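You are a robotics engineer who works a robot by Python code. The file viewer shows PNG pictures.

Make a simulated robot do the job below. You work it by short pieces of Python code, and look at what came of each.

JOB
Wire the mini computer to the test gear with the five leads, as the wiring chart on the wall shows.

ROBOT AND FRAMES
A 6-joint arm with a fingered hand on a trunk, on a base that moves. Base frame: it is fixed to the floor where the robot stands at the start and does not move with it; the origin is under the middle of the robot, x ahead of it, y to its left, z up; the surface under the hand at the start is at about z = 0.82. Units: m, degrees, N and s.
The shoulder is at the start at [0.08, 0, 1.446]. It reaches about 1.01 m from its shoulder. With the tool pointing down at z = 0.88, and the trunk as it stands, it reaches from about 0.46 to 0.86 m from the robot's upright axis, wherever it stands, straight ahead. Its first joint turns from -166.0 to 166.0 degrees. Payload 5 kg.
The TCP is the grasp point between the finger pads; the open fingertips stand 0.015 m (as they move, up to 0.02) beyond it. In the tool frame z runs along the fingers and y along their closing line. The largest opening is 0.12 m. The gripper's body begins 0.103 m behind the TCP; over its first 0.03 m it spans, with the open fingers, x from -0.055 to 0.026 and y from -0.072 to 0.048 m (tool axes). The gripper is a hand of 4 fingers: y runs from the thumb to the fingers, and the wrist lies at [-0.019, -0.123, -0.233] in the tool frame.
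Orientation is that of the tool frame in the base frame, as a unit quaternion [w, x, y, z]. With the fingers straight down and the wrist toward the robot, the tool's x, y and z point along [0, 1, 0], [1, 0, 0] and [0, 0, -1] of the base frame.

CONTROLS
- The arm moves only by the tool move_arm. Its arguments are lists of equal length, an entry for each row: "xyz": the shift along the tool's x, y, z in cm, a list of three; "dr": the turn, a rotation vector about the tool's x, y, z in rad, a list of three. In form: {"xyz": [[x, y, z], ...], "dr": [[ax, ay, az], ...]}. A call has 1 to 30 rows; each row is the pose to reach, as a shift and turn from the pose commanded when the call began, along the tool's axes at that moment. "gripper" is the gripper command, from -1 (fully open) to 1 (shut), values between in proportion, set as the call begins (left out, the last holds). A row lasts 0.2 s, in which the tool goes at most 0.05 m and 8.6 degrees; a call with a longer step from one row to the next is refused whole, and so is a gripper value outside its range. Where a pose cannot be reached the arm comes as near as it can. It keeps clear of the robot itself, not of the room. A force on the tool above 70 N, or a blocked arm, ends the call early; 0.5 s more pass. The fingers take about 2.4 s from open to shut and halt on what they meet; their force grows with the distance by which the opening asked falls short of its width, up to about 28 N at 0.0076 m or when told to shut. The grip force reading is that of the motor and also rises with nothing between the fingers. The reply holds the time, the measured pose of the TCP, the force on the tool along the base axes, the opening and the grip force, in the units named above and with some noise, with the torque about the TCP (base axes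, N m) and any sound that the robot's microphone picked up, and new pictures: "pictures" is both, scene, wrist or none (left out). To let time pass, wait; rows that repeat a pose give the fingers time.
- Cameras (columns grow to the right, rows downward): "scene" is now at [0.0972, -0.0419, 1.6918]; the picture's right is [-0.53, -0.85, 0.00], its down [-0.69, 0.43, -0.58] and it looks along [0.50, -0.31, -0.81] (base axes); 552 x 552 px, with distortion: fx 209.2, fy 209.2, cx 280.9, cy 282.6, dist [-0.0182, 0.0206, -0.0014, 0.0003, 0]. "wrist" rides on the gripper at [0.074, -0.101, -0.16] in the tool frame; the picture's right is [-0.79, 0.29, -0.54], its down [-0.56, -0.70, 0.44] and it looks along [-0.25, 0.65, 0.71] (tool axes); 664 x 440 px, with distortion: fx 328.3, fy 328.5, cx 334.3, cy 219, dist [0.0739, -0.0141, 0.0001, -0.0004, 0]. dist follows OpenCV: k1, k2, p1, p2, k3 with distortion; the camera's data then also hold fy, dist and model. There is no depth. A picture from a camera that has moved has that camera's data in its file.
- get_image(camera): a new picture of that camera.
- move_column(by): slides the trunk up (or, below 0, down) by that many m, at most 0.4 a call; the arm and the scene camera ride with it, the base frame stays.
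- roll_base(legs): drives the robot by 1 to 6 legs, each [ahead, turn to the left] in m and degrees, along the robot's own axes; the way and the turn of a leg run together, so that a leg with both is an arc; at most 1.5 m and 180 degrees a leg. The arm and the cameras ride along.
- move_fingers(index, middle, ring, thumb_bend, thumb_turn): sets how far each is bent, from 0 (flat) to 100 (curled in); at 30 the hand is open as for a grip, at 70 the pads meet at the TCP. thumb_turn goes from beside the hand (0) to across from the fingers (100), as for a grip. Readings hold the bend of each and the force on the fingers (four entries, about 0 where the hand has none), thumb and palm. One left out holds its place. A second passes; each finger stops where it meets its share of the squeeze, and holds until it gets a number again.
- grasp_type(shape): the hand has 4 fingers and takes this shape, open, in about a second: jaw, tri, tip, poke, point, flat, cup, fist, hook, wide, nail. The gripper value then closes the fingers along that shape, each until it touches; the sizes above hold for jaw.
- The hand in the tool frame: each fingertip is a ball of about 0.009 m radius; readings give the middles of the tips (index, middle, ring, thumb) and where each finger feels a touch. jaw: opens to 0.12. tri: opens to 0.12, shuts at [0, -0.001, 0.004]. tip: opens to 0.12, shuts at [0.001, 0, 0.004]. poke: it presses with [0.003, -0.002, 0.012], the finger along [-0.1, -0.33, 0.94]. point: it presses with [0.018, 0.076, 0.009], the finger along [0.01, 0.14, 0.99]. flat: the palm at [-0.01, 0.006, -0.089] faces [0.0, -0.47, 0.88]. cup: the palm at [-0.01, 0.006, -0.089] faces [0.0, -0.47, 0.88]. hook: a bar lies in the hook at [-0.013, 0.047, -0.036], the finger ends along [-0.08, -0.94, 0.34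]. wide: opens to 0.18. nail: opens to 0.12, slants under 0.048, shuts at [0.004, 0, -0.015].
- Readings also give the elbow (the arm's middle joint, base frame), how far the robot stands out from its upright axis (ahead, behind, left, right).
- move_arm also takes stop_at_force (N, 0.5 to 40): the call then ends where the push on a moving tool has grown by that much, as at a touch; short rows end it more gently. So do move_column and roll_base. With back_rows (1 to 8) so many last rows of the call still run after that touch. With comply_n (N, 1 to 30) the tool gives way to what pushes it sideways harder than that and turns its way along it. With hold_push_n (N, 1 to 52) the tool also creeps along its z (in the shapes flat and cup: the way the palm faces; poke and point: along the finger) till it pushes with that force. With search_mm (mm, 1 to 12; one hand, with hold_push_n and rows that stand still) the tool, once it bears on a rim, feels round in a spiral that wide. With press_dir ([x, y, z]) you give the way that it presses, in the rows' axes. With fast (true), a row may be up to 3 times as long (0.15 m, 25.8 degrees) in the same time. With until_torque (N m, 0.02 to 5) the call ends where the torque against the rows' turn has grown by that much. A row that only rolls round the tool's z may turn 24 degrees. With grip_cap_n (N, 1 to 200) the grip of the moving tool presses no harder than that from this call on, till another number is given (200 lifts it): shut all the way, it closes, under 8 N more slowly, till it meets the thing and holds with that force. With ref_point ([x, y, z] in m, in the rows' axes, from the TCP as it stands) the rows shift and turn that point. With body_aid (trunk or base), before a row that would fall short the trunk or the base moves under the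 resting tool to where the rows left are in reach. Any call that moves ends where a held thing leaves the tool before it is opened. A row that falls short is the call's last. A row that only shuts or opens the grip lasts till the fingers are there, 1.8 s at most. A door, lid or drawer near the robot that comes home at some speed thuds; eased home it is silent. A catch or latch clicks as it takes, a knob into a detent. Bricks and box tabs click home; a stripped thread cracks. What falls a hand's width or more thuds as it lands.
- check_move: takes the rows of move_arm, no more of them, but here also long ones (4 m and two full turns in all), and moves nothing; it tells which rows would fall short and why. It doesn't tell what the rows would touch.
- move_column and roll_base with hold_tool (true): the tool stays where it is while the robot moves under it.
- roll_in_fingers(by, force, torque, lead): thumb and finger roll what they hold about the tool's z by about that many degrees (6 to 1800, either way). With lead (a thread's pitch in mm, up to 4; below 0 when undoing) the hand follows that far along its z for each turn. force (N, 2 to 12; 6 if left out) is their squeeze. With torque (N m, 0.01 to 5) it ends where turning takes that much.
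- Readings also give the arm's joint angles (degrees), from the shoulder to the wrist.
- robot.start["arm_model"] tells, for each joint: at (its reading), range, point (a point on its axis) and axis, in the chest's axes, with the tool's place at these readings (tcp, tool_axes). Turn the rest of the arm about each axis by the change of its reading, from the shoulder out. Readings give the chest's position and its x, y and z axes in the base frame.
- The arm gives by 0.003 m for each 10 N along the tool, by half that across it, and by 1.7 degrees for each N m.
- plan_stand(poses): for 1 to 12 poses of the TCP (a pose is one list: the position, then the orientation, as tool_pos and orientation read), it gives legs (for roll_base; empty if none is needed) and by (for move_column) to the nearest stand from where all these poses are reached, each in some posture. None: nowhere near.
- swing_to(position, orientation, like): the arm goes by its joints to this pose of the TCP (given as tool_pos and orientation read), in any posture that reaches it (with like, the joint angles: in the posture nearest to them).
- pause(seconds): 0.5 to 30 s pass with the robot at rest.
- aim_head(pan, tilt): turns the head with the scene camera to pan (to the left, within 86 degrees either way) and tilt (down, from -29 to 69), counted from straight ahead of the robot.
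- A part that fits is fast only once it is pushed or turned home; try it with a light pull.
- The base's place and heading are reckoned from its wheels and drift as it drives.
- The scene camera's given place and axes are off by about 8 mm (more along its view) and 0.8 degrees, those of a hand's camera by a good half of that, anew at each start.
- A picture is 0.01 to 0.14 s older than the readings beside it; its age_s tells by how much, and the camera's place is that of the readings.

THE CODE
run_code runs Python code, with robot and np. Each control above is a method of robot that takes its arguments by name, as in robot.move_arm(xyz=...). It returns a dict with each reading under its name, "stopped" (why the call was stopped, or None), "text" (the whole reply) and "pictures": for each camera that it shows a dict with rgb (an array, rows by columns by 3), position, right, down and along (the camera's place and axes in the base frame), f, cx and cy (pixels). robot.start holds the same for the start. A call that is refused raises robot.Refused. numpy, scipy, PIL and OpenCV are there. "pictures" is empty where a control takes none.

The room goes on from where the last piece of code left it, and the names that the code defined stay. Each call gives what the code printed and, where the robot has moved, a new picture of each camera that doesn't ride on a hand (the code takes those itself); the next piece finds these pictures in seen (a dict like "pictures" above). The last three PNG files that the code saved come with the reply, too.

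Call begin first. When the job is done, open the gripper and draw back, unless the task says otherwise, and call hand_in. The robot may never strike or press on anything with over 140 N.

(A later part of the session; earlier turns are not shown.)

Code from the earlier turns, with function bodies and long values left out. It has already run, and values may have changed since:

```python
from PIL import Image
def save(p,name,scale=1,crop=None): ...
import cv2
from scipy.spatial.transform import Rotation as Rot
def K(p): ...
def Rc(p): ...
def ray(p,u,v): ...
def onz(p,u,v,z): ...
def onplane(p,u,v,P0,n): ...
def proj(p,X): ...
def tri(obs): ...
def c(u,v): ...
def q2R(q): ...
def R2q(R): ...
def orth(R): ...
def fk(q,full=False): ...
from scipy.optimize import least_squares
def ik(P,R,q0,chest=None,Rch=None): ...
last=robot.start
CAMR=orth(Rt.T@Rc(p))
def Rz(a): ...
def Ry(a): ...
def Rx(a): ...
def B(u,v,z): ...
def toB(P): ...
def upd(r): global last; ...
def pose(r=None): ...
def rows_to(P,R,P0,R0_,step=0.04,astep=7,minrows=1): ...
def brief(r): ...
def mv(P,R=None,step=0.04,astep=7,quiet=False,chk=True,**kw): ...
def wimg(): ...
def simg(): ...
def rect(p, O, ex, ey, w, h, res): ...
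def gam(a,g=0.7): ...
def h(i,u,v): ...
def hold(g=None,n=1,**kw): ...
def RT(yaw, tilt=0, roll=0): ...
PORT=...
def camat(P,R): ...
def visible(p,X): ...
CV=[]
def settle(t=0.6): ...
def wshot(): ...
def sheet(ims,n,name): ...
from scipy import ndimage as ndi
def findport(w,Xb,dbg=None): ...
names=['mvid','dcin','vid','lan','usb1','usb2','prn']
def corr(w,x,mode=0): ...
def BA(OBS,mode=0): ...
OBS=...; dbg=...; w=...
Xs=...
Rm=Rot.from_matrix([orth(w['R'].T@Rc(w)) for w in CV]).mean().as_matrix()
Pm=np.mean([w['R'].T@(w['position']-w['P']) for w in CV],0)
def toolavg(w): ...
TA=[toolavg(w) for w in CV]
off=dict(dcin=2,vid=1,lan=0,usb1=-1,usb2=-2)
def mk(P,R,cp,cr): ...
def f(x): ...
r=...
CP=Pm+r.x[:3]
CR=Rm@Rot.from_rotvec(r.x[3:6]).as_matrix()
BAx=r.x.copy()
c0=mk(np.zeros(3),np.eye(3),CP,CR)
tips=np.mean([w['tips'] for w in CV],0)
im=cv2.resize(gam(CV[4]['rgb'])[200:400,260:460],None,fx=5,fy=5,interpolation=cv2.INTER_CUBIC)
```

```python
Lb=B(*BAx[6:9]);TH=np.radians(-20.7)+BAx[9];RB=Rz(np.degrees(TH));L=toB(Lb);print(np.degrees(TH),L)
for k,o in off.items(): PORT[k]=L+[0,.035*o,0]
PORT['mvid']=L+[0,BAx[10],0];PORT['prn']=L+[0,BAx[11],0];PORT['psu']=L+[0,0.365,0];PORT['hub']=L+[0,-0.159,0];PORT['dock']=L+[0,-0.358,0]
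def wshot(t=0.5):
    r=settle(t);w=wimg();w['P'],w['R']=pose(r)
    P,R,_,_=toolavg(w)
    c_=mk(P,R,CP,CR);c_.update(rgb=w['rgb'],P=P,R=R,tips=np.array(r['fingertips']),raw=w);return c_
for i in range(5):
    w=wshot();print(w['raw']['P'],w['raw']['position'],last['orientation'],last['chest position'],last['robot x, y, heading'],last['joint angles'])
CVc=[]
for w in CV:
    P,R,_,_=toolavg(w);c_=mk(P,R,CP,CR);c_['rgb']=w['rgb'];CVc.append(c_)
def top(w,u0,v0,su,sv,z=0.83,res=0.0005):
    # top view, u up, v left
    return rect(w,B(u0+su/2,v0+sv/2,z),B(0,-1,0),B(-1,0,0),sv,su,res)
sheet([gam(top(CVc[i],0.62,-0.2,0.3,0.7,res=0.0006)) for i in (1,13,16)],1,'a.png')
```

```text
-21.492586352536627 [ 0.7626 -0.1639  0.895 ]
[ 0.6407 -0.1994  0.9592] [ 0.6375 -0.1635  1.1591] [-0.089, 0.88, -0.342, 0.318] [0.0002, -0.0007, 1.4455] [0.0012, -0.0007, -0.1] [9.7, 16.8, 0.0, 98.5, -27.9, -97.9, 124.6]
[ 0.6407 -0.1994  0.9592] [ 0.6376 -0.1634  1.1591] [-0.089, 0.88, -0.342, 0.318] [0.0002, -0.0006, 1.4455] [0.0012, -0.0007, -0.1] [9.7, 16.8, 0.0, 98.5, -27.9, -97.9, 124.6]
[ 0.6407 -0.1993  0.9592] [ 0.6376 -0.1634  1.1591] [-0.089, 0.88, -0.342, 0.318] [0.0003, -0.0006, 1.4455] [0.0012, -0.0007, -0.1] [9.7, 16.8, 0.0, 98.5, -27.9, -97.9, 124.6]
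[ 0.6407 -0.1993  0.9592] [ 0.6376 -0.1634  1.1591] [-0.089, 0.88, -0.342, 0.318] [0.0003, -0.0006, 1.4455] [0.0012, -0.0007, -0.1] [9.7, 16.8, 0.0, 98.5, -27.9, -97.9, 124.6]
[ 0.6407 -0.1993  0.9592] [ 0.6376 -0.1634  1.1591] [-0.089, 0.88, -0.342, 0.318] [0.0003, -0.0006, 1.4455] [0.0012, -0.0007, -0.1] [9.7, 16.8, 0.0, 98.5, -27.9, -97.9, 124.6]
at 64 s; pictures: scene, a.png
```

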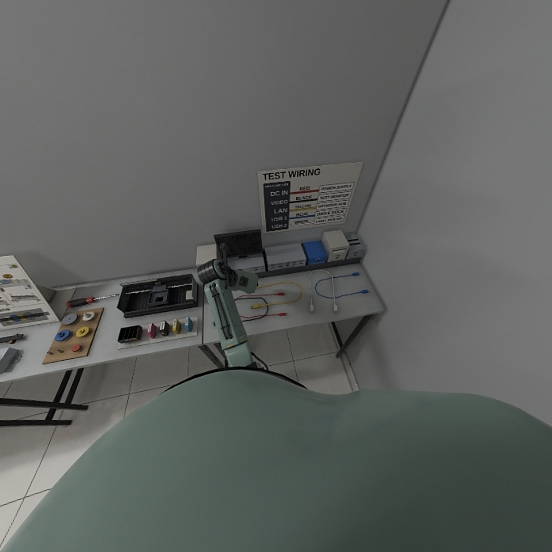

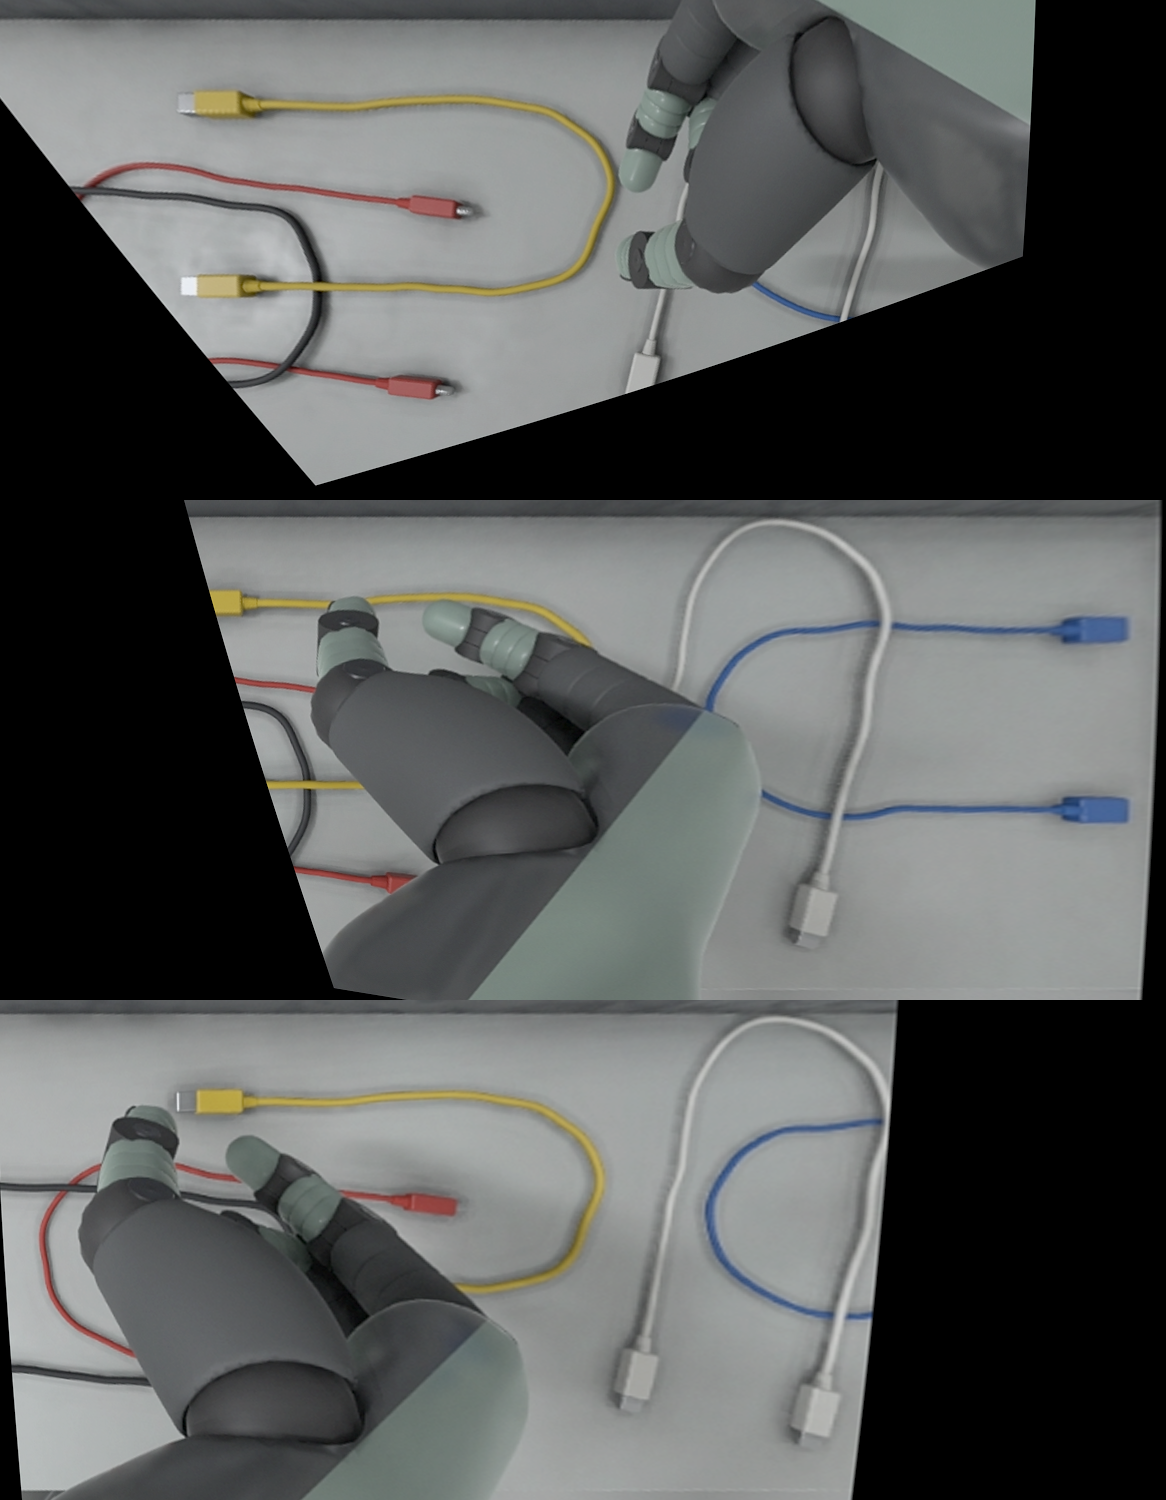

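```python
def zoom(w,X,half=45,k=6,g=0.7):
    uv=proj(w,X)[0];x0,y0=int(round(uv[0]))-half,int(round(uv[1]))-half
    im=cv2.copyMakeBorder(w['rgb'],200,200,200,200,cv2.BORDER_CONSTANT)[y0+200:y0+200+2*half,x0+200:x0+200+2*half]
    return cv2.resize(gam(im,g),None,fx=k,fy=k,interpolation=cv2.INTER_CUBIC),(x0,y0,k)
PV=[]
for P,R in [(B(0.66,0.0,0.90),RT(45,10)),(B(0.665,-0.01,0.875),RT(90,0,0)),(B(0.63,0.13,0.875),RT(90,0)),(B(0.60,0.15,0.88),RT(50,0))]:
    mv(P,R);PV.append(wshot())
sheet([gam(w['rgb']) for w in PV],2,'a.png')
```

```text
t 67.1 B [ 0.6617 -0.0003  0.8986] F [ 0.8 -0.   0.3] w 0.025 ff 0.0 q [19.5, 12.0, 0.0, 96.1, -21.0, -75.8, 49.4] 
   >> joints allow a turn about the tool's z of: [90.0, -200.0]
t 69.3 B [ 0.6648 -0.0102  0.8757] F [-0.3 -0.2 -0.1] w 0.025 ff 0.0 q [28.8, 13.6, 0.0, 91.2, 5.0, -68.2, -7.9] 
   >> joints allow a turn about the tool's z of: [130.0, -110.0]
t 71.2 B [0.6296 0.1299 0.8756] F [ 0.5 -0.   0.4] w 0.025 ff 0.0 q [10.8, 9.0, 0.0, 97.3, -6.6, -70.0, 10.9] 
   >> joints allow a turn about the tool's z of: [140.0, -140.0]
t 73.3 B [0.5986 0.151  0.879 ] F [-1.2  0.7 -1.4] w 0.025 ff 0.0 q [-2.6, 11.8, 0.0, 94.3, -33.1, -88.4, 60.2] 
   >> joints allow a turn about the tool's z of: [50.0, -220.0]
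at 74 s; pictures: scene, a.png
```

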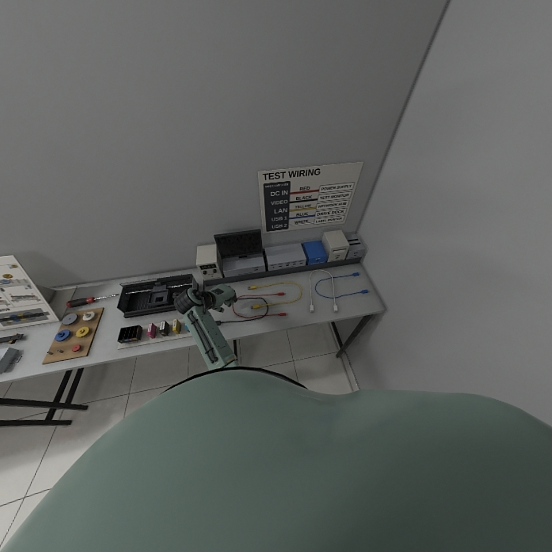

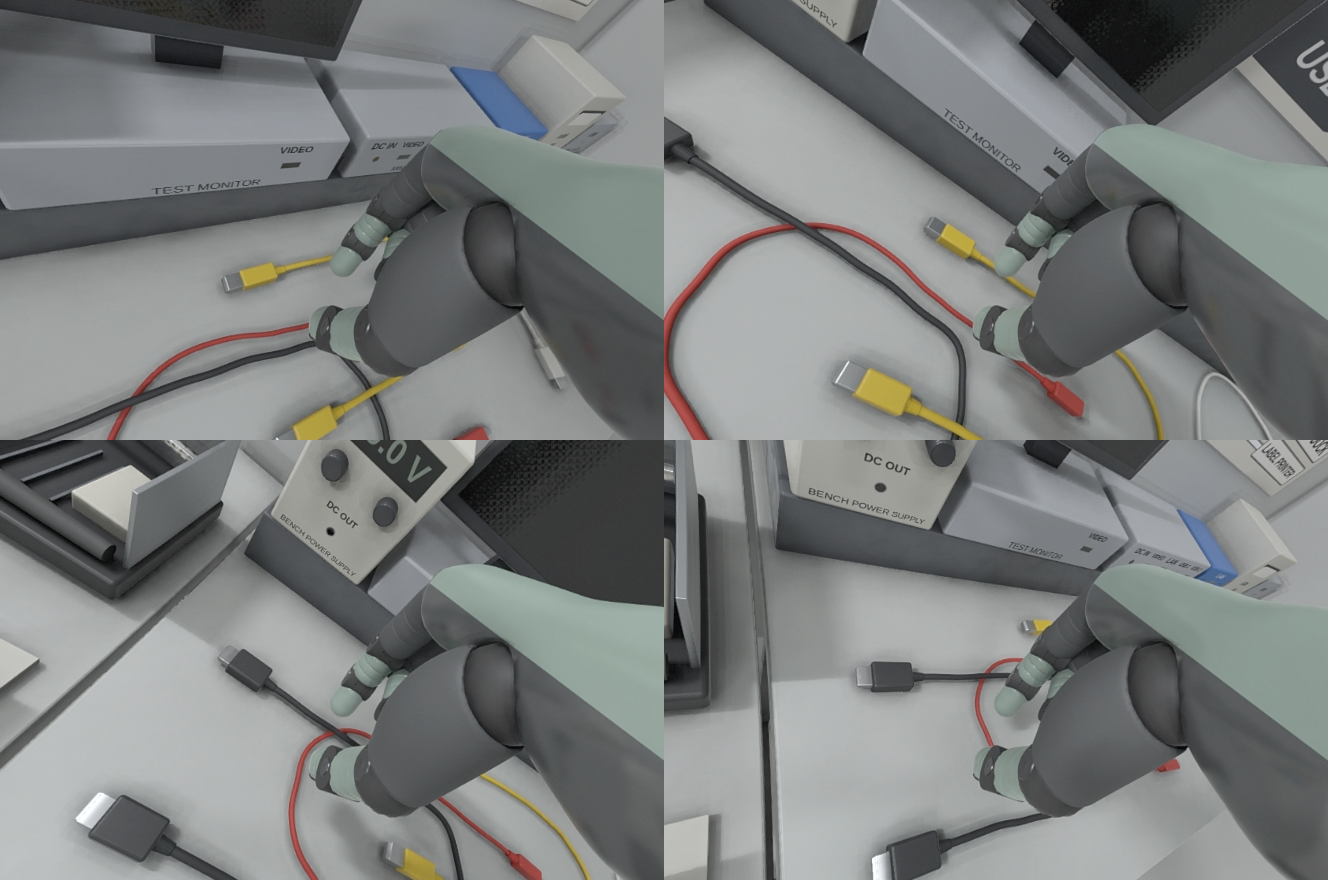

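```python
Xy=B(0.708,0.028,0.832)
zs=[zoom(w,Xy,40,6) for w in (PV[0],PV[1],CVc[16],CVc[12],CVc[7],CVc[10])]
print([z[1] for z in zs]);sheet([z[0] for z in zs],3,'a.png')
Xk=onz(PV[2],248,668-440,0.83);Xk2=onz(PV[2],128,826-440,0.83);print(toB(Xk),toB(Xk2))
zs=[zoom(PV[2],Xk,60,5),zoom(PV[3],Xk,60,5),zoom(PV[2],Xk2,60,5),zoom(PV[3],Xk2,60,5)]
print([z[1] for z in zs]);sheet([z[0] for z in zs],2,'b.png')
```

```text
[(209, 237, 6), (244, 191, 6), (270, 249, 6), (49, 308, 6), (68, 277, 6), (-19, 381, 6)]
[0.6587 0.1926 0.83  ] [0.549  0.1987 0.83  ]
[(188, 168, 5), (168, 176, 5), (68, 326, 5), (190, 356, 5)]
at 74 s; pictures: a.png, b.png
```

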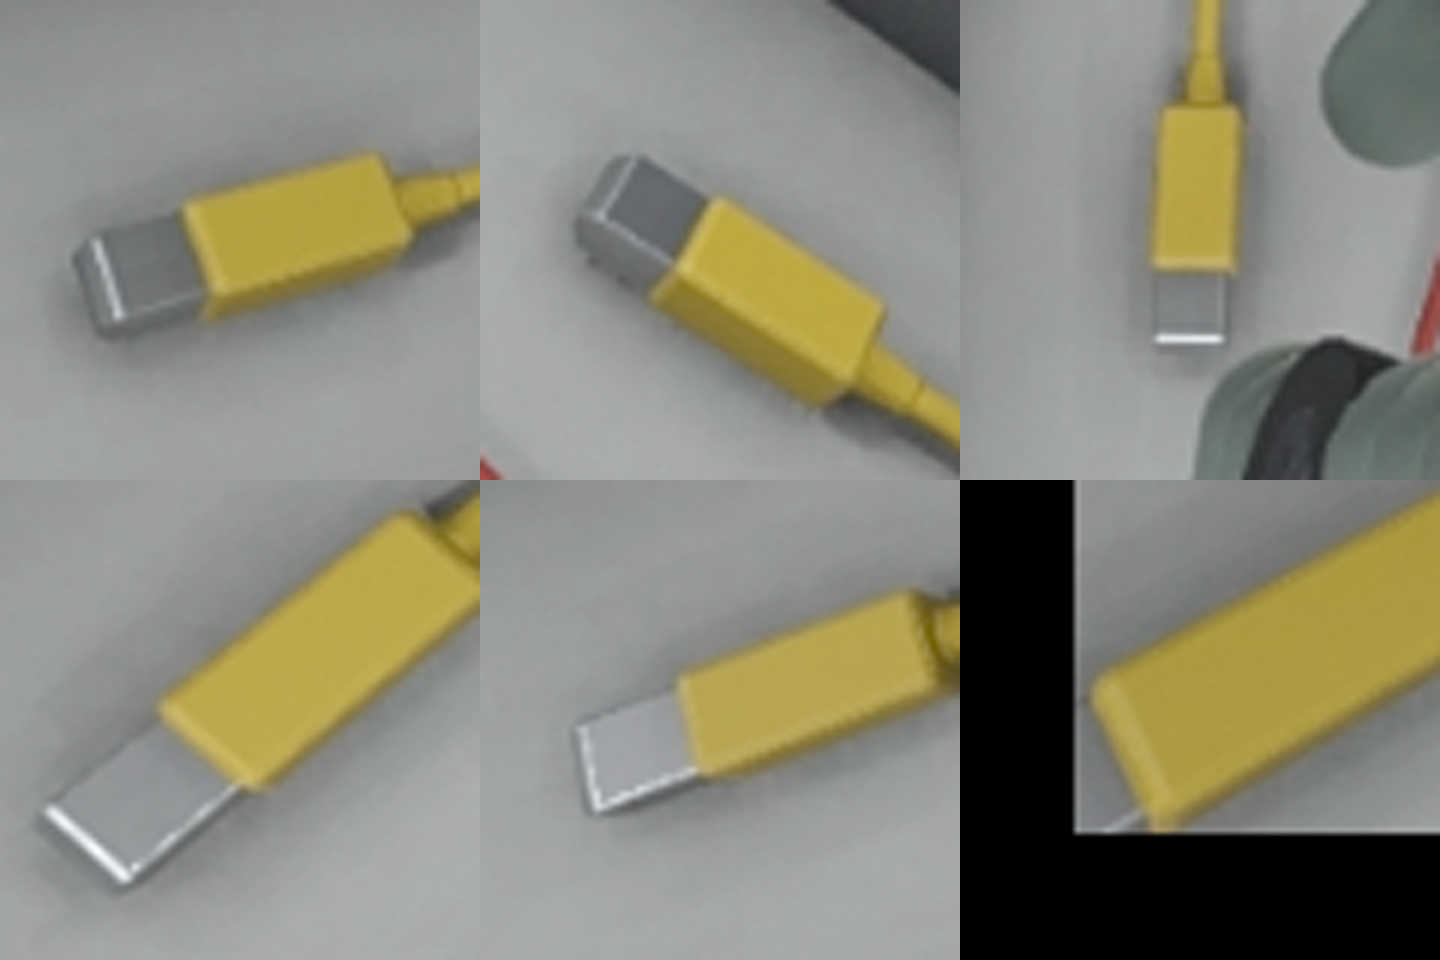

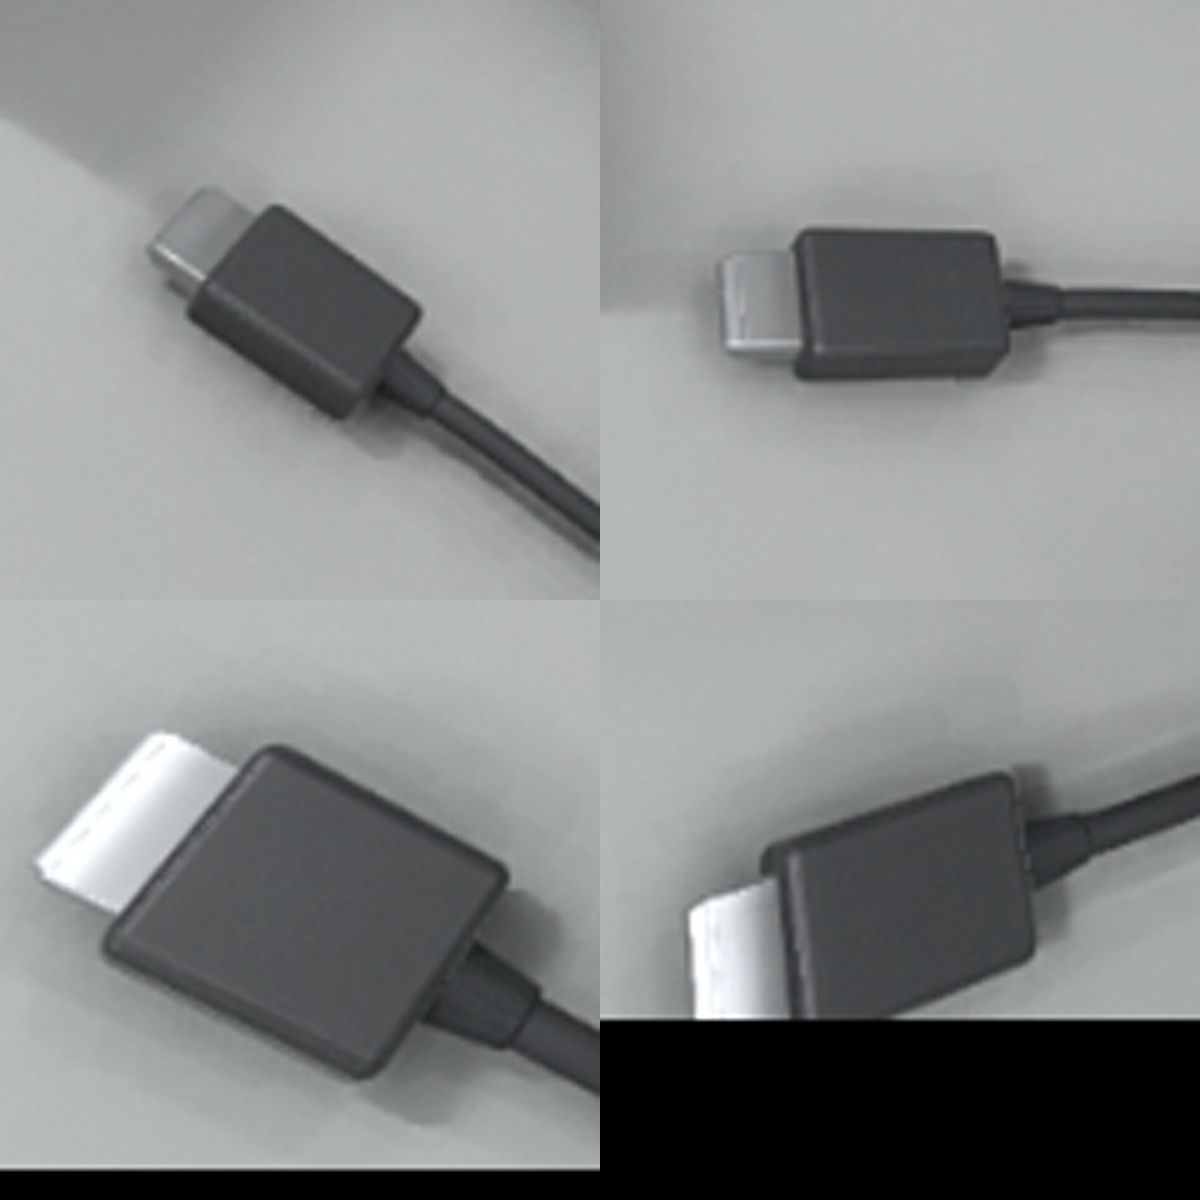

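```python
from scipy.spatial import ConvexHull
DIM=dict(y=dict(L=.028,W=.014,H=.012,l=.012,w=.0117,h=.008),k=dict(L=.028,W=.021,H=.010,l=.010,w=.014,h=.0046),
         r=dict(L=.028,W=.011,H=.011,l=.010,w=.0055,h=.0055),b=dict(L=.028,W=.016,H=.010,l=.012,w=.012,h=.0046),w=dict(L=.028,W=.016,H=.010,l=.012,w=.012,h=.0046))
RR=0.0015
SG=np.array([[a,b,c_] for a in(-1,1) for b in(-1,1) for c_ in(-1,1)],float)
def corners(d,r=RR): return SG*(np.array([d['L'],d['W'],d['H']])/2-r)+[-d['L']/2,0,0]
def sil(w,P,R,d,r=RR,ds=0.0015):
    # samples of the body's outline: (corner i, corner j, t)
    C=corners(d,r)@R.T+P;uv=proj(w,C);hl=ConvexHull(uv).vertices;out=[]
    for a,b in zip(hl,np.roll(hl,-1)):
        n=max(2,int(np.linalg.norm(C[a]-C[b])/ds))
        if np.linalg.norm(uv[a]-uv[b])<2: continue
        out+=[(a,b,t) for t in (np.arange(n)+.5)/n]
    return out
def silpts(w,P,R,d,S,r=RR):
    C=corners(d,r)@R.T+P;a=np.array([s[0] for s in S]);b=np.array([s[1] for s in S]);t=np.array([s[2] for s in S])[:,None]
    X=C[a]*(1-t)+C[b]*t;e=C[b]-C[a];n=np.cross(e,X-w['position']);n/=np.linalg.norm(n,axis=1)[:,None]
    n*=np.sign(((X-C.mean(0))*n).sum(1))[:,None]
    X=X+n*r
    uv=proj(w,X);t2=proj(w,X+e*0.01)-uv;n2=np.c_[t2[:,1],-t2[:,0]];n2/=np.linalg.norm(n2,axis=1)[:,None]
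    n2*=np.sign(((proj(w,X+n*0.001)-uv)*n2).sum(1))[:,None]
    return uv,n2,X
def feat(w,col):
    a=w['rgb'].astype(float);r,g,b=a[...,0],a[...,1],a[...,2]
    if col=='y': return (r+g)/2-b
    if col=='r': return r-(g+b)/2
    if col=='b': return b-r
    if col=='k': return -(r+g+b)/3
    if col=='w': return (r+g+b)/3
def boot_mask(w,P,R,d,uv):
    A=proj(w,[P+R@[-d['L']+0.001,0,0],P+R@[-d['L']-0.012,0,0]]);rad=0.0042/np.linalg.norm(P-w['position'])*328*1.15
    e=A[1]-A[0];t=np.clip((uv-A[0])@e/(e@e),0,1)
    return np.linalg.norm(uv-A[0]-t[:,None]*e,axis=1)<rad
def edges(w,P,R,d,col,rng_,mask=None,thr=6):
    S=sil(w,P,R,d);uv,n,X=silpts(w,P,R,d,S);F=feat(w,col)
    ts=np.arange(-rng_-1,rng_+1.01,0.2)
    pts=uv[:,None]+n[:,None]*ts[None,:,None]
    v=ndi.map_coordinates(F,[pts[...,1],pts[...,0]],order=3,mode='nearest')
    g=-ndi.gaussian_filter1d(v,3,axis=1,order=1)/0.2
    if col=='w': g=np.abs(g)
    g2=g[:,5:-5];k=g2.argmax(1);gm=g2.max(1)
    ok=(gm>thr)&(k>0)&(k<g2.shape[1]-1)&~boot_mask(w,P,R,d,uv)&(uv[:,0]>4)&(uv[:,0]<659)&(uv[:,1]>4)&(uv[:,1]<435)
    if mask is not None: ok&=mask[np.clip(uv[:,1].round().astype(int),0,439),np.clip(uv[:,0].round().astype(int),0,663)]==0
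    i=np.arange(len(k));a,b,c_=g[i,k+4],g[i,k+5],g[i,k+6];tt=ts[k+5]+0.2*np.clip(.5*(a-c_)/(a-2*b+c_-1e-9),-1,1)
    return [s for s,o in zip(S,ok) if o],(uv+n*tt[:,None])[ok]
def fitplug(ws,col,x0,model,prior=None,rngs=(4,3,2,1.5),mask=None,thr=6):
    x=np.array(x0,float)
    for rg in rngs:
        E=[edges(w,*model(x,i),col,rg,mask,thr) for i,w in enumerate(ws)]
        def f(x):
            o=[]
            for i,(w,(S,m)) in enumerate(zip(ws,E)):
                if len(S)==0: continue
                uv,n,_=silpts(w,*model(x,i),S);o.append(((uv-m)*n).sum(1)/0.4)
            if prior is not None: o.append(prior(x))
            return np.concatenate(o)
        r=least_squares(f,x,loss='soft_l1',x_scale=0.001,diff_step=None);x=r.x
    n=sum(len(e[0]) for e in E)
    try: sd=np.sqrt(np.diag(np.linalg.inv(r.jac.T@r.jac)))
    except Exception: sd=None
    return x,sd,(n,round(float(np.median(np.abs(r.fun[:n]))*.4),2)),E
def overlay(w,P,R,d,half=45,k=6,E=None,extra=None,g=0.7):
    im,(x0,y0,k)=zoom(w,P+R@[-0.006,0,0],half,k,g)
    T=lambda uv:np.round(((np.array(uv)-[x0,y0]+.5)*k-.5)*16).astype(np.int32)
    S=sil(w,P,R,d);uv,_,_=silpts(w,P,R,d,S)
    cv2.polylines(im,[T(uv)],True,(0,255,0),1,cv2.LINE_AA,4)
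    C=SG*np.array([d['l'],d['w'],d['h']])/2+[d['l']/2,0,0];u=proj(w,C@R.T+P)
    for a in range(8):
        for b in range(a):
            if np.abs(SG[a]-SG[b]).sum()==2 and (SG[a,0]>0 or SG[b,0]>0): cv2.polylines(im,[T(u[[a,b]])],False,(255,0,255),1,cv2.LINE_AA,4)
    if E is not None:
        for m in T(E[1]): cv2.circle(im,tuple(m),24,(0,0,255),-1,cv2.LINE_AA,4)
    for pl in (extra or []): cv2.polylines(im,[T(proj(w,pl))],True,(0,255,255),1,cv2.LINE_AA,4)
    return im
def fitdims(ws,col,x0):
    d0=DIM[col]
    def model(x,i): return B(*x[:3])+x[8+3*i:11+3*i],RB@Rz(np.degrees(x[3]))@Ry(np.degrees(x[4])),dict(d0,L=x[5],W=x[6],H=x[7])
    x,sd,q,E=fitplug(ws,col,np.r_[x0[:3],np.radians(x0[3]),0,d0['L'],d0['W'],d0['H'],np.zeros(3*len(ws))],model,lambda x:np.r_[x[8:]/0.0005,x[4]/0.02,(x[5:8]-[d0['L'],d0['W'],d0['H']])/0.003])
    print(col,x[:8],sd[:8],q)
    return x,[overlay(w,*model(x,i),E=E[i],half=45,k=5) for i,w in enumerate(ws)]
x,ims=fitdims([PV[0],PV[1],CVc[16],CVc[12],CVc[7],CVc[1]],'y',[0.709,0.035,0.828,90])
sheet(ims,3,'a.png')
x,ims=fitdims([PV[2],PV[3]],'k',[0.66,0.206,0.826,90])
x,ims2=fitdims([PV[2],PV[3]],'k',[0.55,0.212,0.826,90])
sheet(ims+ims2,2,'b.png')
```

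```text
y [0.709  0.0316 0.8265 1.5765 0.004  0.0266 0.013  0.0118] [0.0003 0.0003 0.0006 0.0049 0.0114 0.0002 0.0001 0.0002] (275, 0.1)
k [0.66   0.2046 0.8276 1.5001 0.0196 0.0269 0.0207 0.008 ] [0.0012 0.0006 0.0022 0.0099 0.019  0.0003 0.0004 0.0006] (100, 0.13)
k [ 0.5498  0.2112  0.8245  1.5183 -0.0004  0.0277  0.0195  0.012 ] [0.0005 0.0006 0.0024 0.0034 0.0166 0.0003 0.0002 0.0006] (91, 0.07)
at 74 s; pictures: a.png, b.png
```

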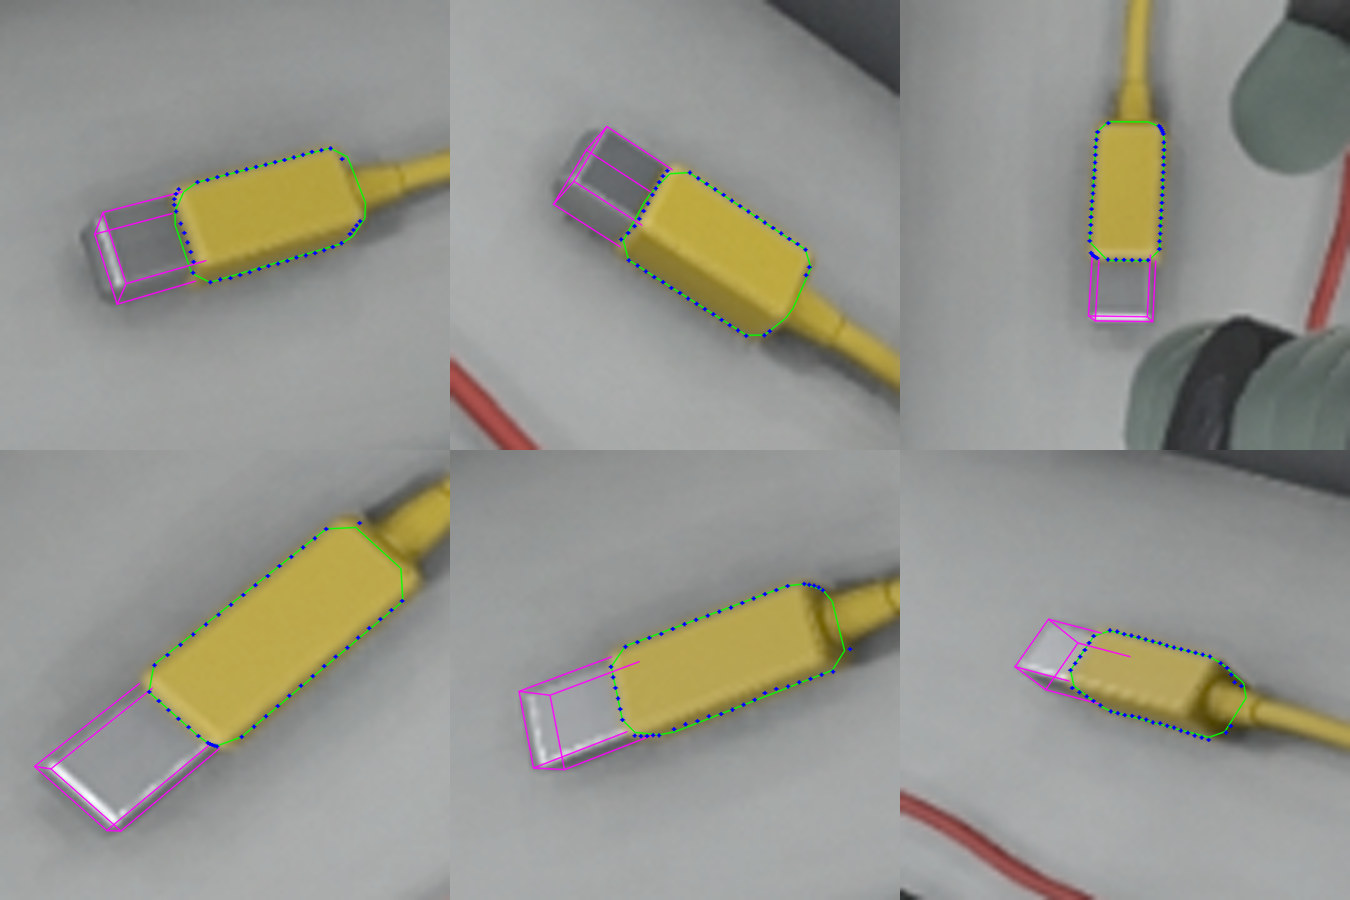

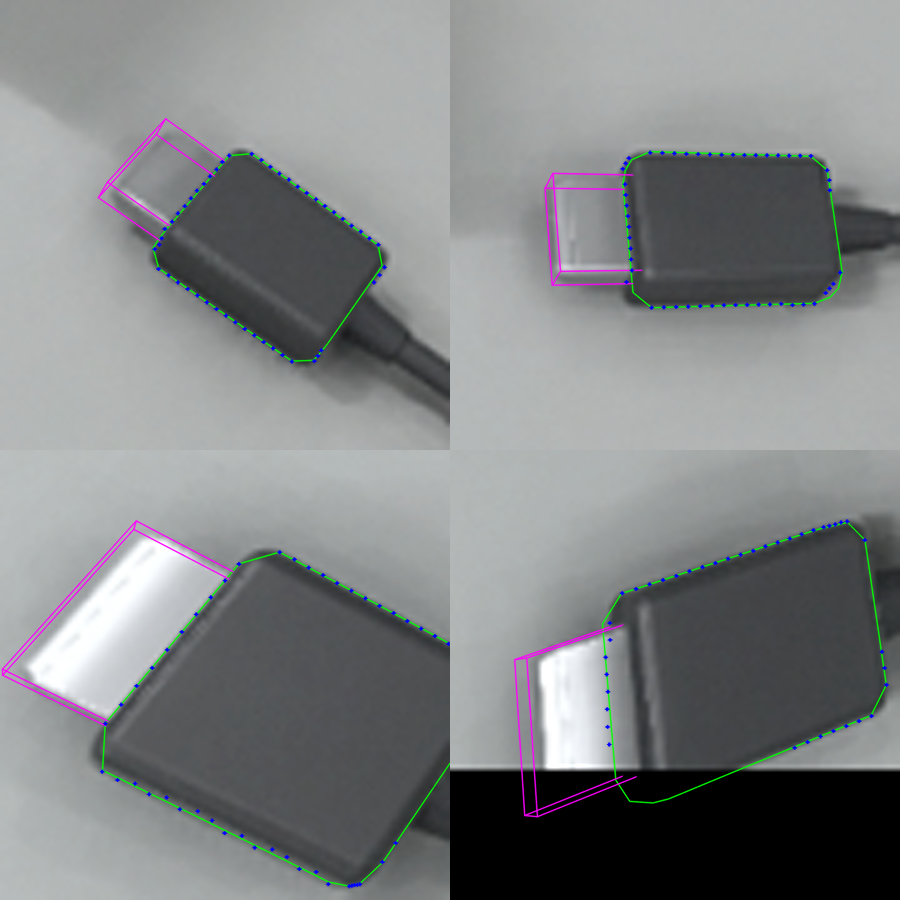

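```python
def hidden_by_tongue(w,P,R,d,X):
    o=R.T@(w['position']-P);x=(X-P)@R;e=x-o
    lo=np.array([0.0003,-d['w']/2-.0008,-d['h']/2-.0008]);hi=np.array([d['l'],d['w']/2+.0008,d['h']/2+.0008])
    t1=(lo-o)/e;t2=(hi-o)/e;tn=np.minimum(t1,t2).max(1);tf=np.maximum(t1,t2).min(1)
    return (tn<tf)&(tn<0.998)
def edges(w,P,R,d,col,rng_,mask=None,thr=6):
    S=sil(w,P,R,d);uv,n,X=silpts(w,P,R,d,S);F=feat(w,col)
    ts=np.arange(-rng_-1,rng_+1.01,0.2)
    pts=uv[:,None]+n[:,None]*ts[None,:,None]
    v=ndi.map_coordinates(F,[pts[...,1],pts[...,0]],order=3,mode='nearest')
    g=-ndi.gaussian_filter1d(v,3,axis=1,order=1)/0.2
    if col=='w': g=np.abs(g)
    g2=g[:,5:-5];k=g2.argmax(1);gm=g2.max(1)
    ok=(gm>thr)&(k>0)&(k<g2.shape[1]-1)&~boot_mask(w,P,R,d,uv)&(uv[:,0]>4)&(uv[:,0]<659)&(uv[:,1]>4)&(uv[:,1]<435)&~hidden_by_tongue(w,P,R,d,X)
    if mask is not None: ok&=mask[np.clip(uv[:,1].round().astype(int),0,439),np.clip(uv[:,0].round().astype(int),0,663)]==0
    i=np.arange(len(k));a,b,c_=g[i,k+4],g[i,k+5],g[i,k+6];tt=ts[k+5]+0.2*np.clip(.5*(a-c_)/(a-2*b+c_-1e-9),-1,1)
    return [s for s,o in zip(S,ok) if o],(uv+n*tt[:,None])[ok]
x,ims=fitdims([PV[0],PV[1],CVc[16],CVc[12],CVc[7],CVc[1],CVc[0],CVc[9]],'y',[0.709,0.032,0.827,90]);xy=x
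x,ims=fitdims([PV[2],PV[3]],'k',[0.66,0.205,0.826,87])
x,ims2=fitdims([PV[2],PV[3]],'k',[0.55,0.211,0.826,87])
x,ims=fitdims([CVc[i] for i in (0,1,2,3,4,5,6,10,12,15)],'r',[0.643,-0.124,0.826,-94]);sheet(ims[:6],3,'b.png')
x,ims=fitdims([CVc[i] for i in (7,9,13,15,16)],'w',[0.513,-0.336,0.826,175])
def rel(dP,dR=None,about=None,step=0.04,astep=7,extra=0,quiet=False,minrows=1,**kw):
    # shift dP (base axes) and turn dR (base axes) about the point 'about', from the commanded pose
    P0,R0_=pose()
    if dR is None: dR=np.eye(3)
    P=P0+np.array(dP)
    if about is not None: P=P+(dR@(P0-about)-(P0-about))
    xyz,dr=rows_to(P,dR@R0_,P0,R0_,step,astep,minrows)
    xyz+=[xyz[-1]]*extra;dr+=[dr[-1]]*extra
    r=upd(robot.move_arm(xyz=xyz,dr=dr,**kw))
    if not quiet: brief(r)
    return r
def gval(wd): return float(np.clip(1-wd/0.06,-1,1))
ZT=0.8205;TILT=35
BALL=np.array([0.0005,0,0.0042])
def grasp_pose(Pb,yaw,back,zc,tilt=TILT):
    R=RT(yaw,tilt);C=B(Pb[0]-back*np.cos(np.radians(yaw)),Pb[1]-back*np.sin(np.radians(yaw)),zc)
    return C-R@BALL,R
P,R=grasp_pose(xy[:3],np.degrees(xy[3]),0.019,ZT+0.009+0.025)
mv(P+[0,0,0.04],R);mv(P,R,gripper=gval(0.032))
w=wshot();print(last['fingertips'])
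Image.fromarray(gam(w['rgb'])).resize((1328,880),Image.LANCZOS).save('a.png')
```

```text
y [0.7091 0.0322 0.8261 1.5742 0.004  0.0272 0.013  0.0118] [0.0003 0.0003 0.0005 0.0044 0.0092 0.0002 0.0001 0.0002] (337, 0.11)
k [0.661  0.2049 0.8257 1.4973 0.0272 0.0274 0.0194 0.0108] [0.0012 0.0006 0.0021 0.0104 0.0199 0.0003 0.0003 0.0004] (98, 0.05)
k [ 0.5497  0.2111  0.8266  1.5204 -0.0021  0.0276  0.0196  0.0086] [0.0004 0.0005 0.0024 0.0035 0.0178 0.0003 0.0002 0.0021] (78, 0.06)
r [ 0.6453 -0.1229  0.8258 -1.7011 -0.0058  0.0273  0.0103  0.0106] [0.0003 0.0002 0.0006 0.0029 0.0101 0.0002 0.0001 0.0002] (406, 0.08)
w [ 0.5106 -0.3363  0.8288  2.8827 -0.0021  0.0269  0.0156  0.0077] [0.0011 0.0029 0.0028 0.015  0.0136 0.0003 0.0008 0.0007] (136, 0.09)
t 75.8 B [0.7108 0.0097 0.8971] F [ 0.5  0.6 -0.5] w 0.025 ff 0.1 q [39.9, 24.2, 0.0, 70.2, 42.6, -68.6, -13.3] 
   >> joints allow a turn about the tool's z of: [120.0, -50.0]
t 76.5 B [0.7093 0.0097 0.8579] F [-0.1 -0.4  0.6] w 0.0313 ff 0.0 q [39.6, 23.8, 0.0, 63.8, 44.5, -62.5, -18.6] 
   >> joints allow a turn about the tool's z of: [110.0, -40.0]
[[0.0006, 0.0248, 0.005], [-0.0125, -0.0036, -0.0564], [-0.0328, -0.0079, -0.065], [-0.001, -0.026, 0.003]]
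at 77 s; pictures: scene, b.png, a.png
```

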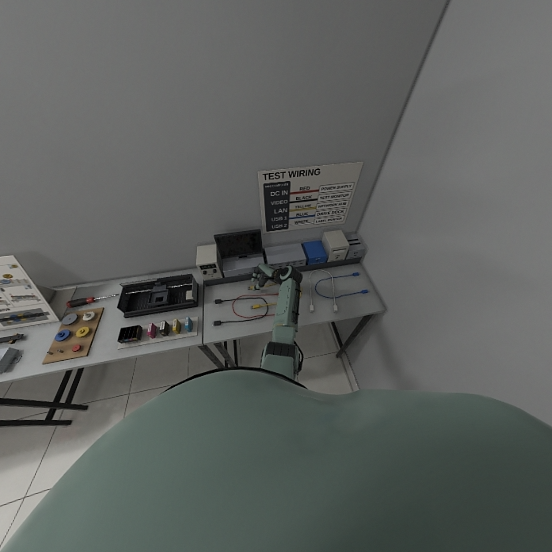

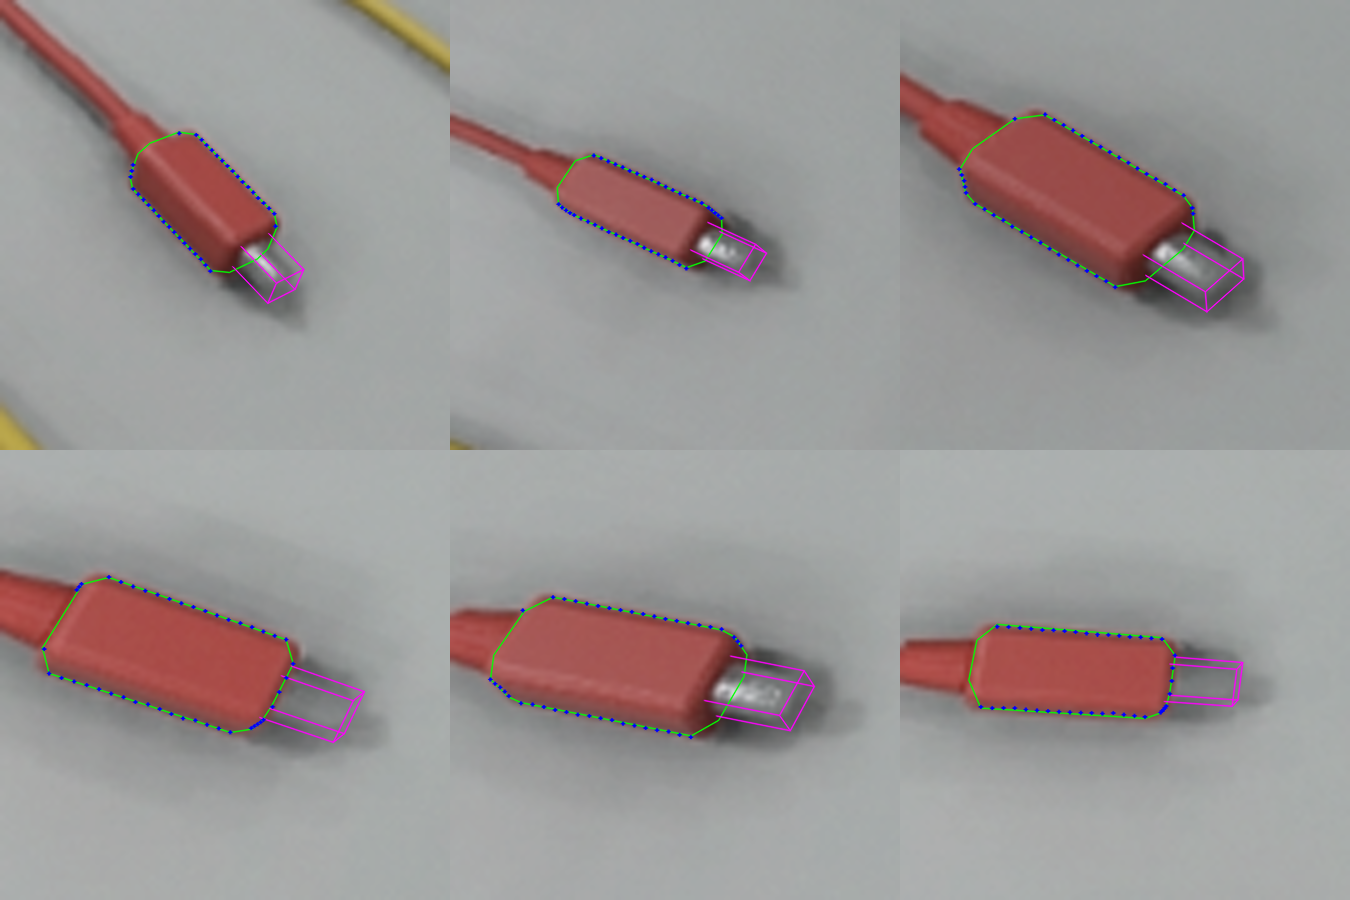

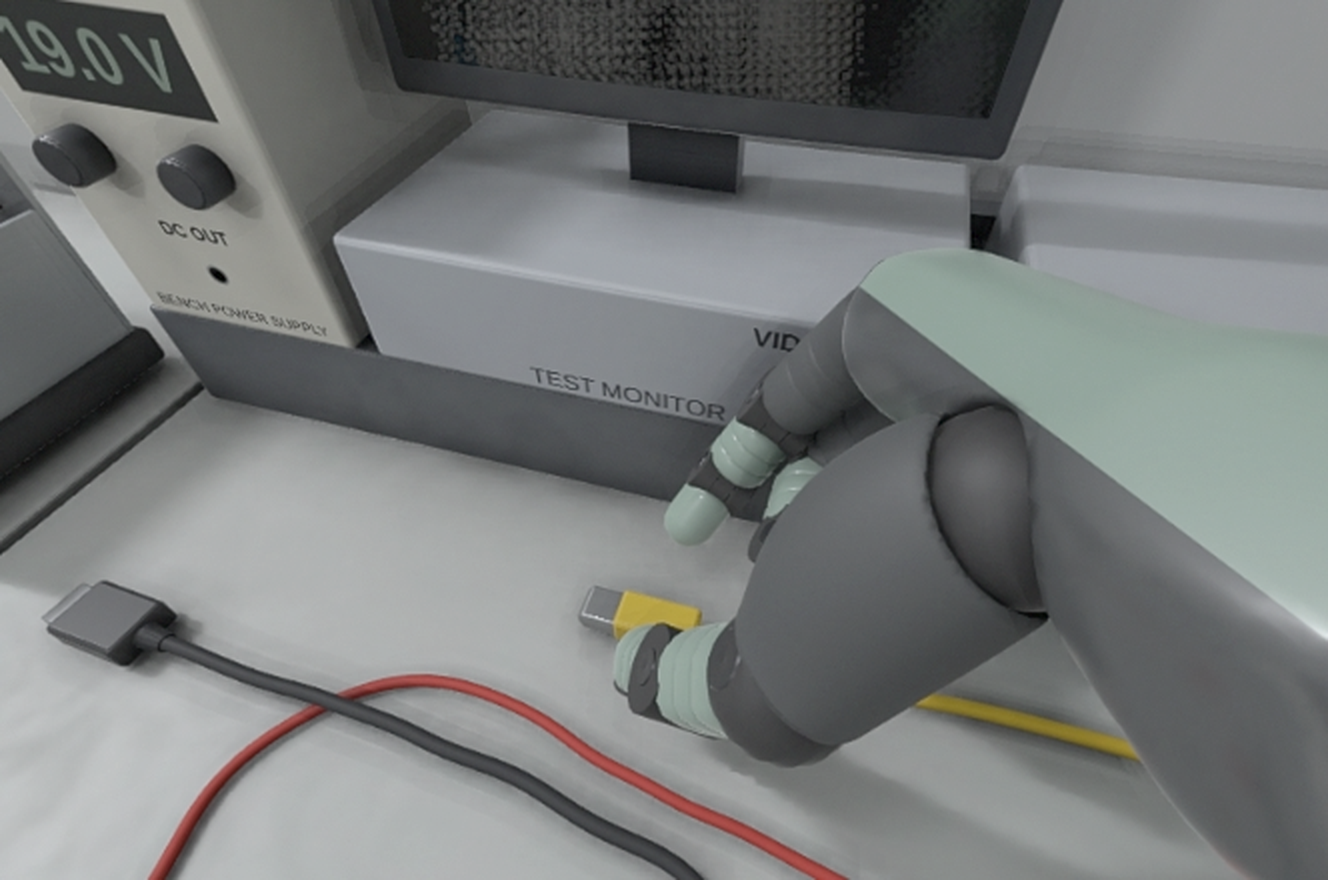

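```python
DIM['y'].update(L=.0273,W=.013,H=.0118,l=.0135);DIM['r'].update(L=.0273,W=.0103,H=.0105,l=.0105);DIM['k'].update(L=.0273,W=.0195,H=.0105,l=.009);DIM['w'].update(L=.0273,W=.0155,H=.009);DIM['b'].update(L=.0273,W=.0155,H=.009)
def full(r=None):
    r=r or last
    print({k:r[k] for k in r if k in('mean force','force','wrist_torque','gripper_width','finger_force','finger forces','fingertips','bend')})
r=rel([0,0,-0.02],step=0.005,stop_at_force=2.5);full()
r=rel([0,0,-0.009],step=0.001,stop_at_force=2);full()
print(r['text'])
w=wshot();full();print(toB(w['P']))
Image.fromarray(gam(w['rgb'])).resize((1328,880),Image.LANCZOS).save('a.png')
```

```text
t 78.4 B [0.7102 0.0113 0.8368] F [-0.4 -0.9  0.3] w 0.0314 ff 0.0 q [39.6, 24.5, 0.0, 59.6, 45.9, -60.0, -21.4] 
   >> joints allow a turn about the tool's z of: [110.0, -30.0]
{'force': [-0.7, -0.7, 0.3], 'wrist_torque': [-0.02, -0.01, 0.02], 'gripper_width': 0.0314, 'finger_force': 0.0, 'bend': [59.0, 93.0, 95.0, 59.0, 100.0], 'finger forces': [0.0, 0.0, 0.1, 0.0, 0.0, 0.0], 'fingertips': [[0.0006, 0.0248, 0.005], [-0.0125, -0.0036, -0.0564], [-0.0328, -0.0079, -0.065], [-0.001, -0.026, 0.003]]}
t 79.8 B [0.7106 0.0102 0.836 ] F [ 0.2 -1.1  0. ] w 0.0316 ff 0.0 q [39.6, 24.6, 0.0, 59.1, 46.0, -59.7, -21.7] STOP:stopped in row 5: the force on the tool changed by as much as was asked; the commanded pose now lies on the row's line, as far along as the tool got
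   >> touch: [-, -, -, [-0.0084, -0.0282, 0.0139]]
   >> joints allow a turn about the tool's z of: [110.0, -30.0]
   >> stopped in row 5: the force on the tool changed by as much as was asked; the commanded pose now lies on the row's line, as far along as the tool got
{'force': [-0.2, -1.1, 0.0], 'wrist_torque': [-0.01, -0.01, 0.01], 'gripper_width': 0.0316, 'finger_force': 0.0, 'bend': [59.0, 93.0, 95.0, 59.0, 100.0], 'finger forces': [0.1, 0.0, 0.1, 0.0, 0.4, 0.1], 'fingertips': [[0.0006, 0.0248, 0.005], [-0.0125, -0.0036, -0.0564], [-0.0328, -0.0079, -0.065], [-0.0005, -0.0251, 0.0034]]}
clock: 79.8
tool_pos: [0.6649, -0.2509, 0.836]
orientation: [-0.165, 0.789, 0.537, 0.249]
force: [-0.2, -1.1, 0.0]
wrist_torque: [-0.01, -0.01, 0.01]
gripper_width: 0.0316
finger_force: 0.0
shape: tip
bend: [59.0, 93.0, 95.0, 59.0, 100.0]
finger forces: [0.1, 0.0, 0.1, 0.0, 0.4, 0.1]
fingertips: [[0.0006, 0.0248, 0.005], [-0.0125, -0.0036, -0.0564], [-0.0328, -0.0079, -0.065], [-0.0005, -0.0251, 0.0034]]
touch: [-, -, -, [-0.0084, -0.0282, 0.0139]]
joint angles: [39.6, 24.6, 0.0, 59.1, 46.0, -59.7, -21.7]
elbow: [0.2373, -0.1309, 1.0941]
joints allow a turn about the tool's z of: [110.0, -30.0]
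trunk travel left (down, up): [-0.725, 0.115]
robot x, y, heading: [0.0012, -0.0007, -0.1]
stands out: [0.714, 0.296, 0.338, 0.404]
chest position: [0.001, 0.0008, 1.4443]
chest axes: [[1.0, 0.0, 0.0001], [0.0, 1.0, 0.0001], [-0.0001, -0.0001, 1.0]]
head pan, tilt: [-31.9, 54.3]
stopped in row 5: the force on the tool changed by as much as was asked; the commanded pose now lies on the row's line, as far along as the tool got
{'force': [-0.2, 1.2, -0.7], 'mean force': [-0.05, -0.05, 0.55], 'wrist_torque': [0.0, 0.04, -0.01], 'gripper_width': 0.0316, 'finger_force': 0.1, 'bend': [59.0, 93.0, 95.0, 59.0, 100.0], 'finger forces': [0.0, 0.0, 0.1, 0.0, 0.5, 0.0], 'fingertips': [[0.0006, 0.0248, 0.005], [-0.0125, -0.0036, -0.0564], [-0.0328, -0.0079, -0.065], [-0.0005, -0.0251, 0.0034]]}
[0.7088 0.0104 0.8363]
at 80 s; pictures: scene, a.png
```

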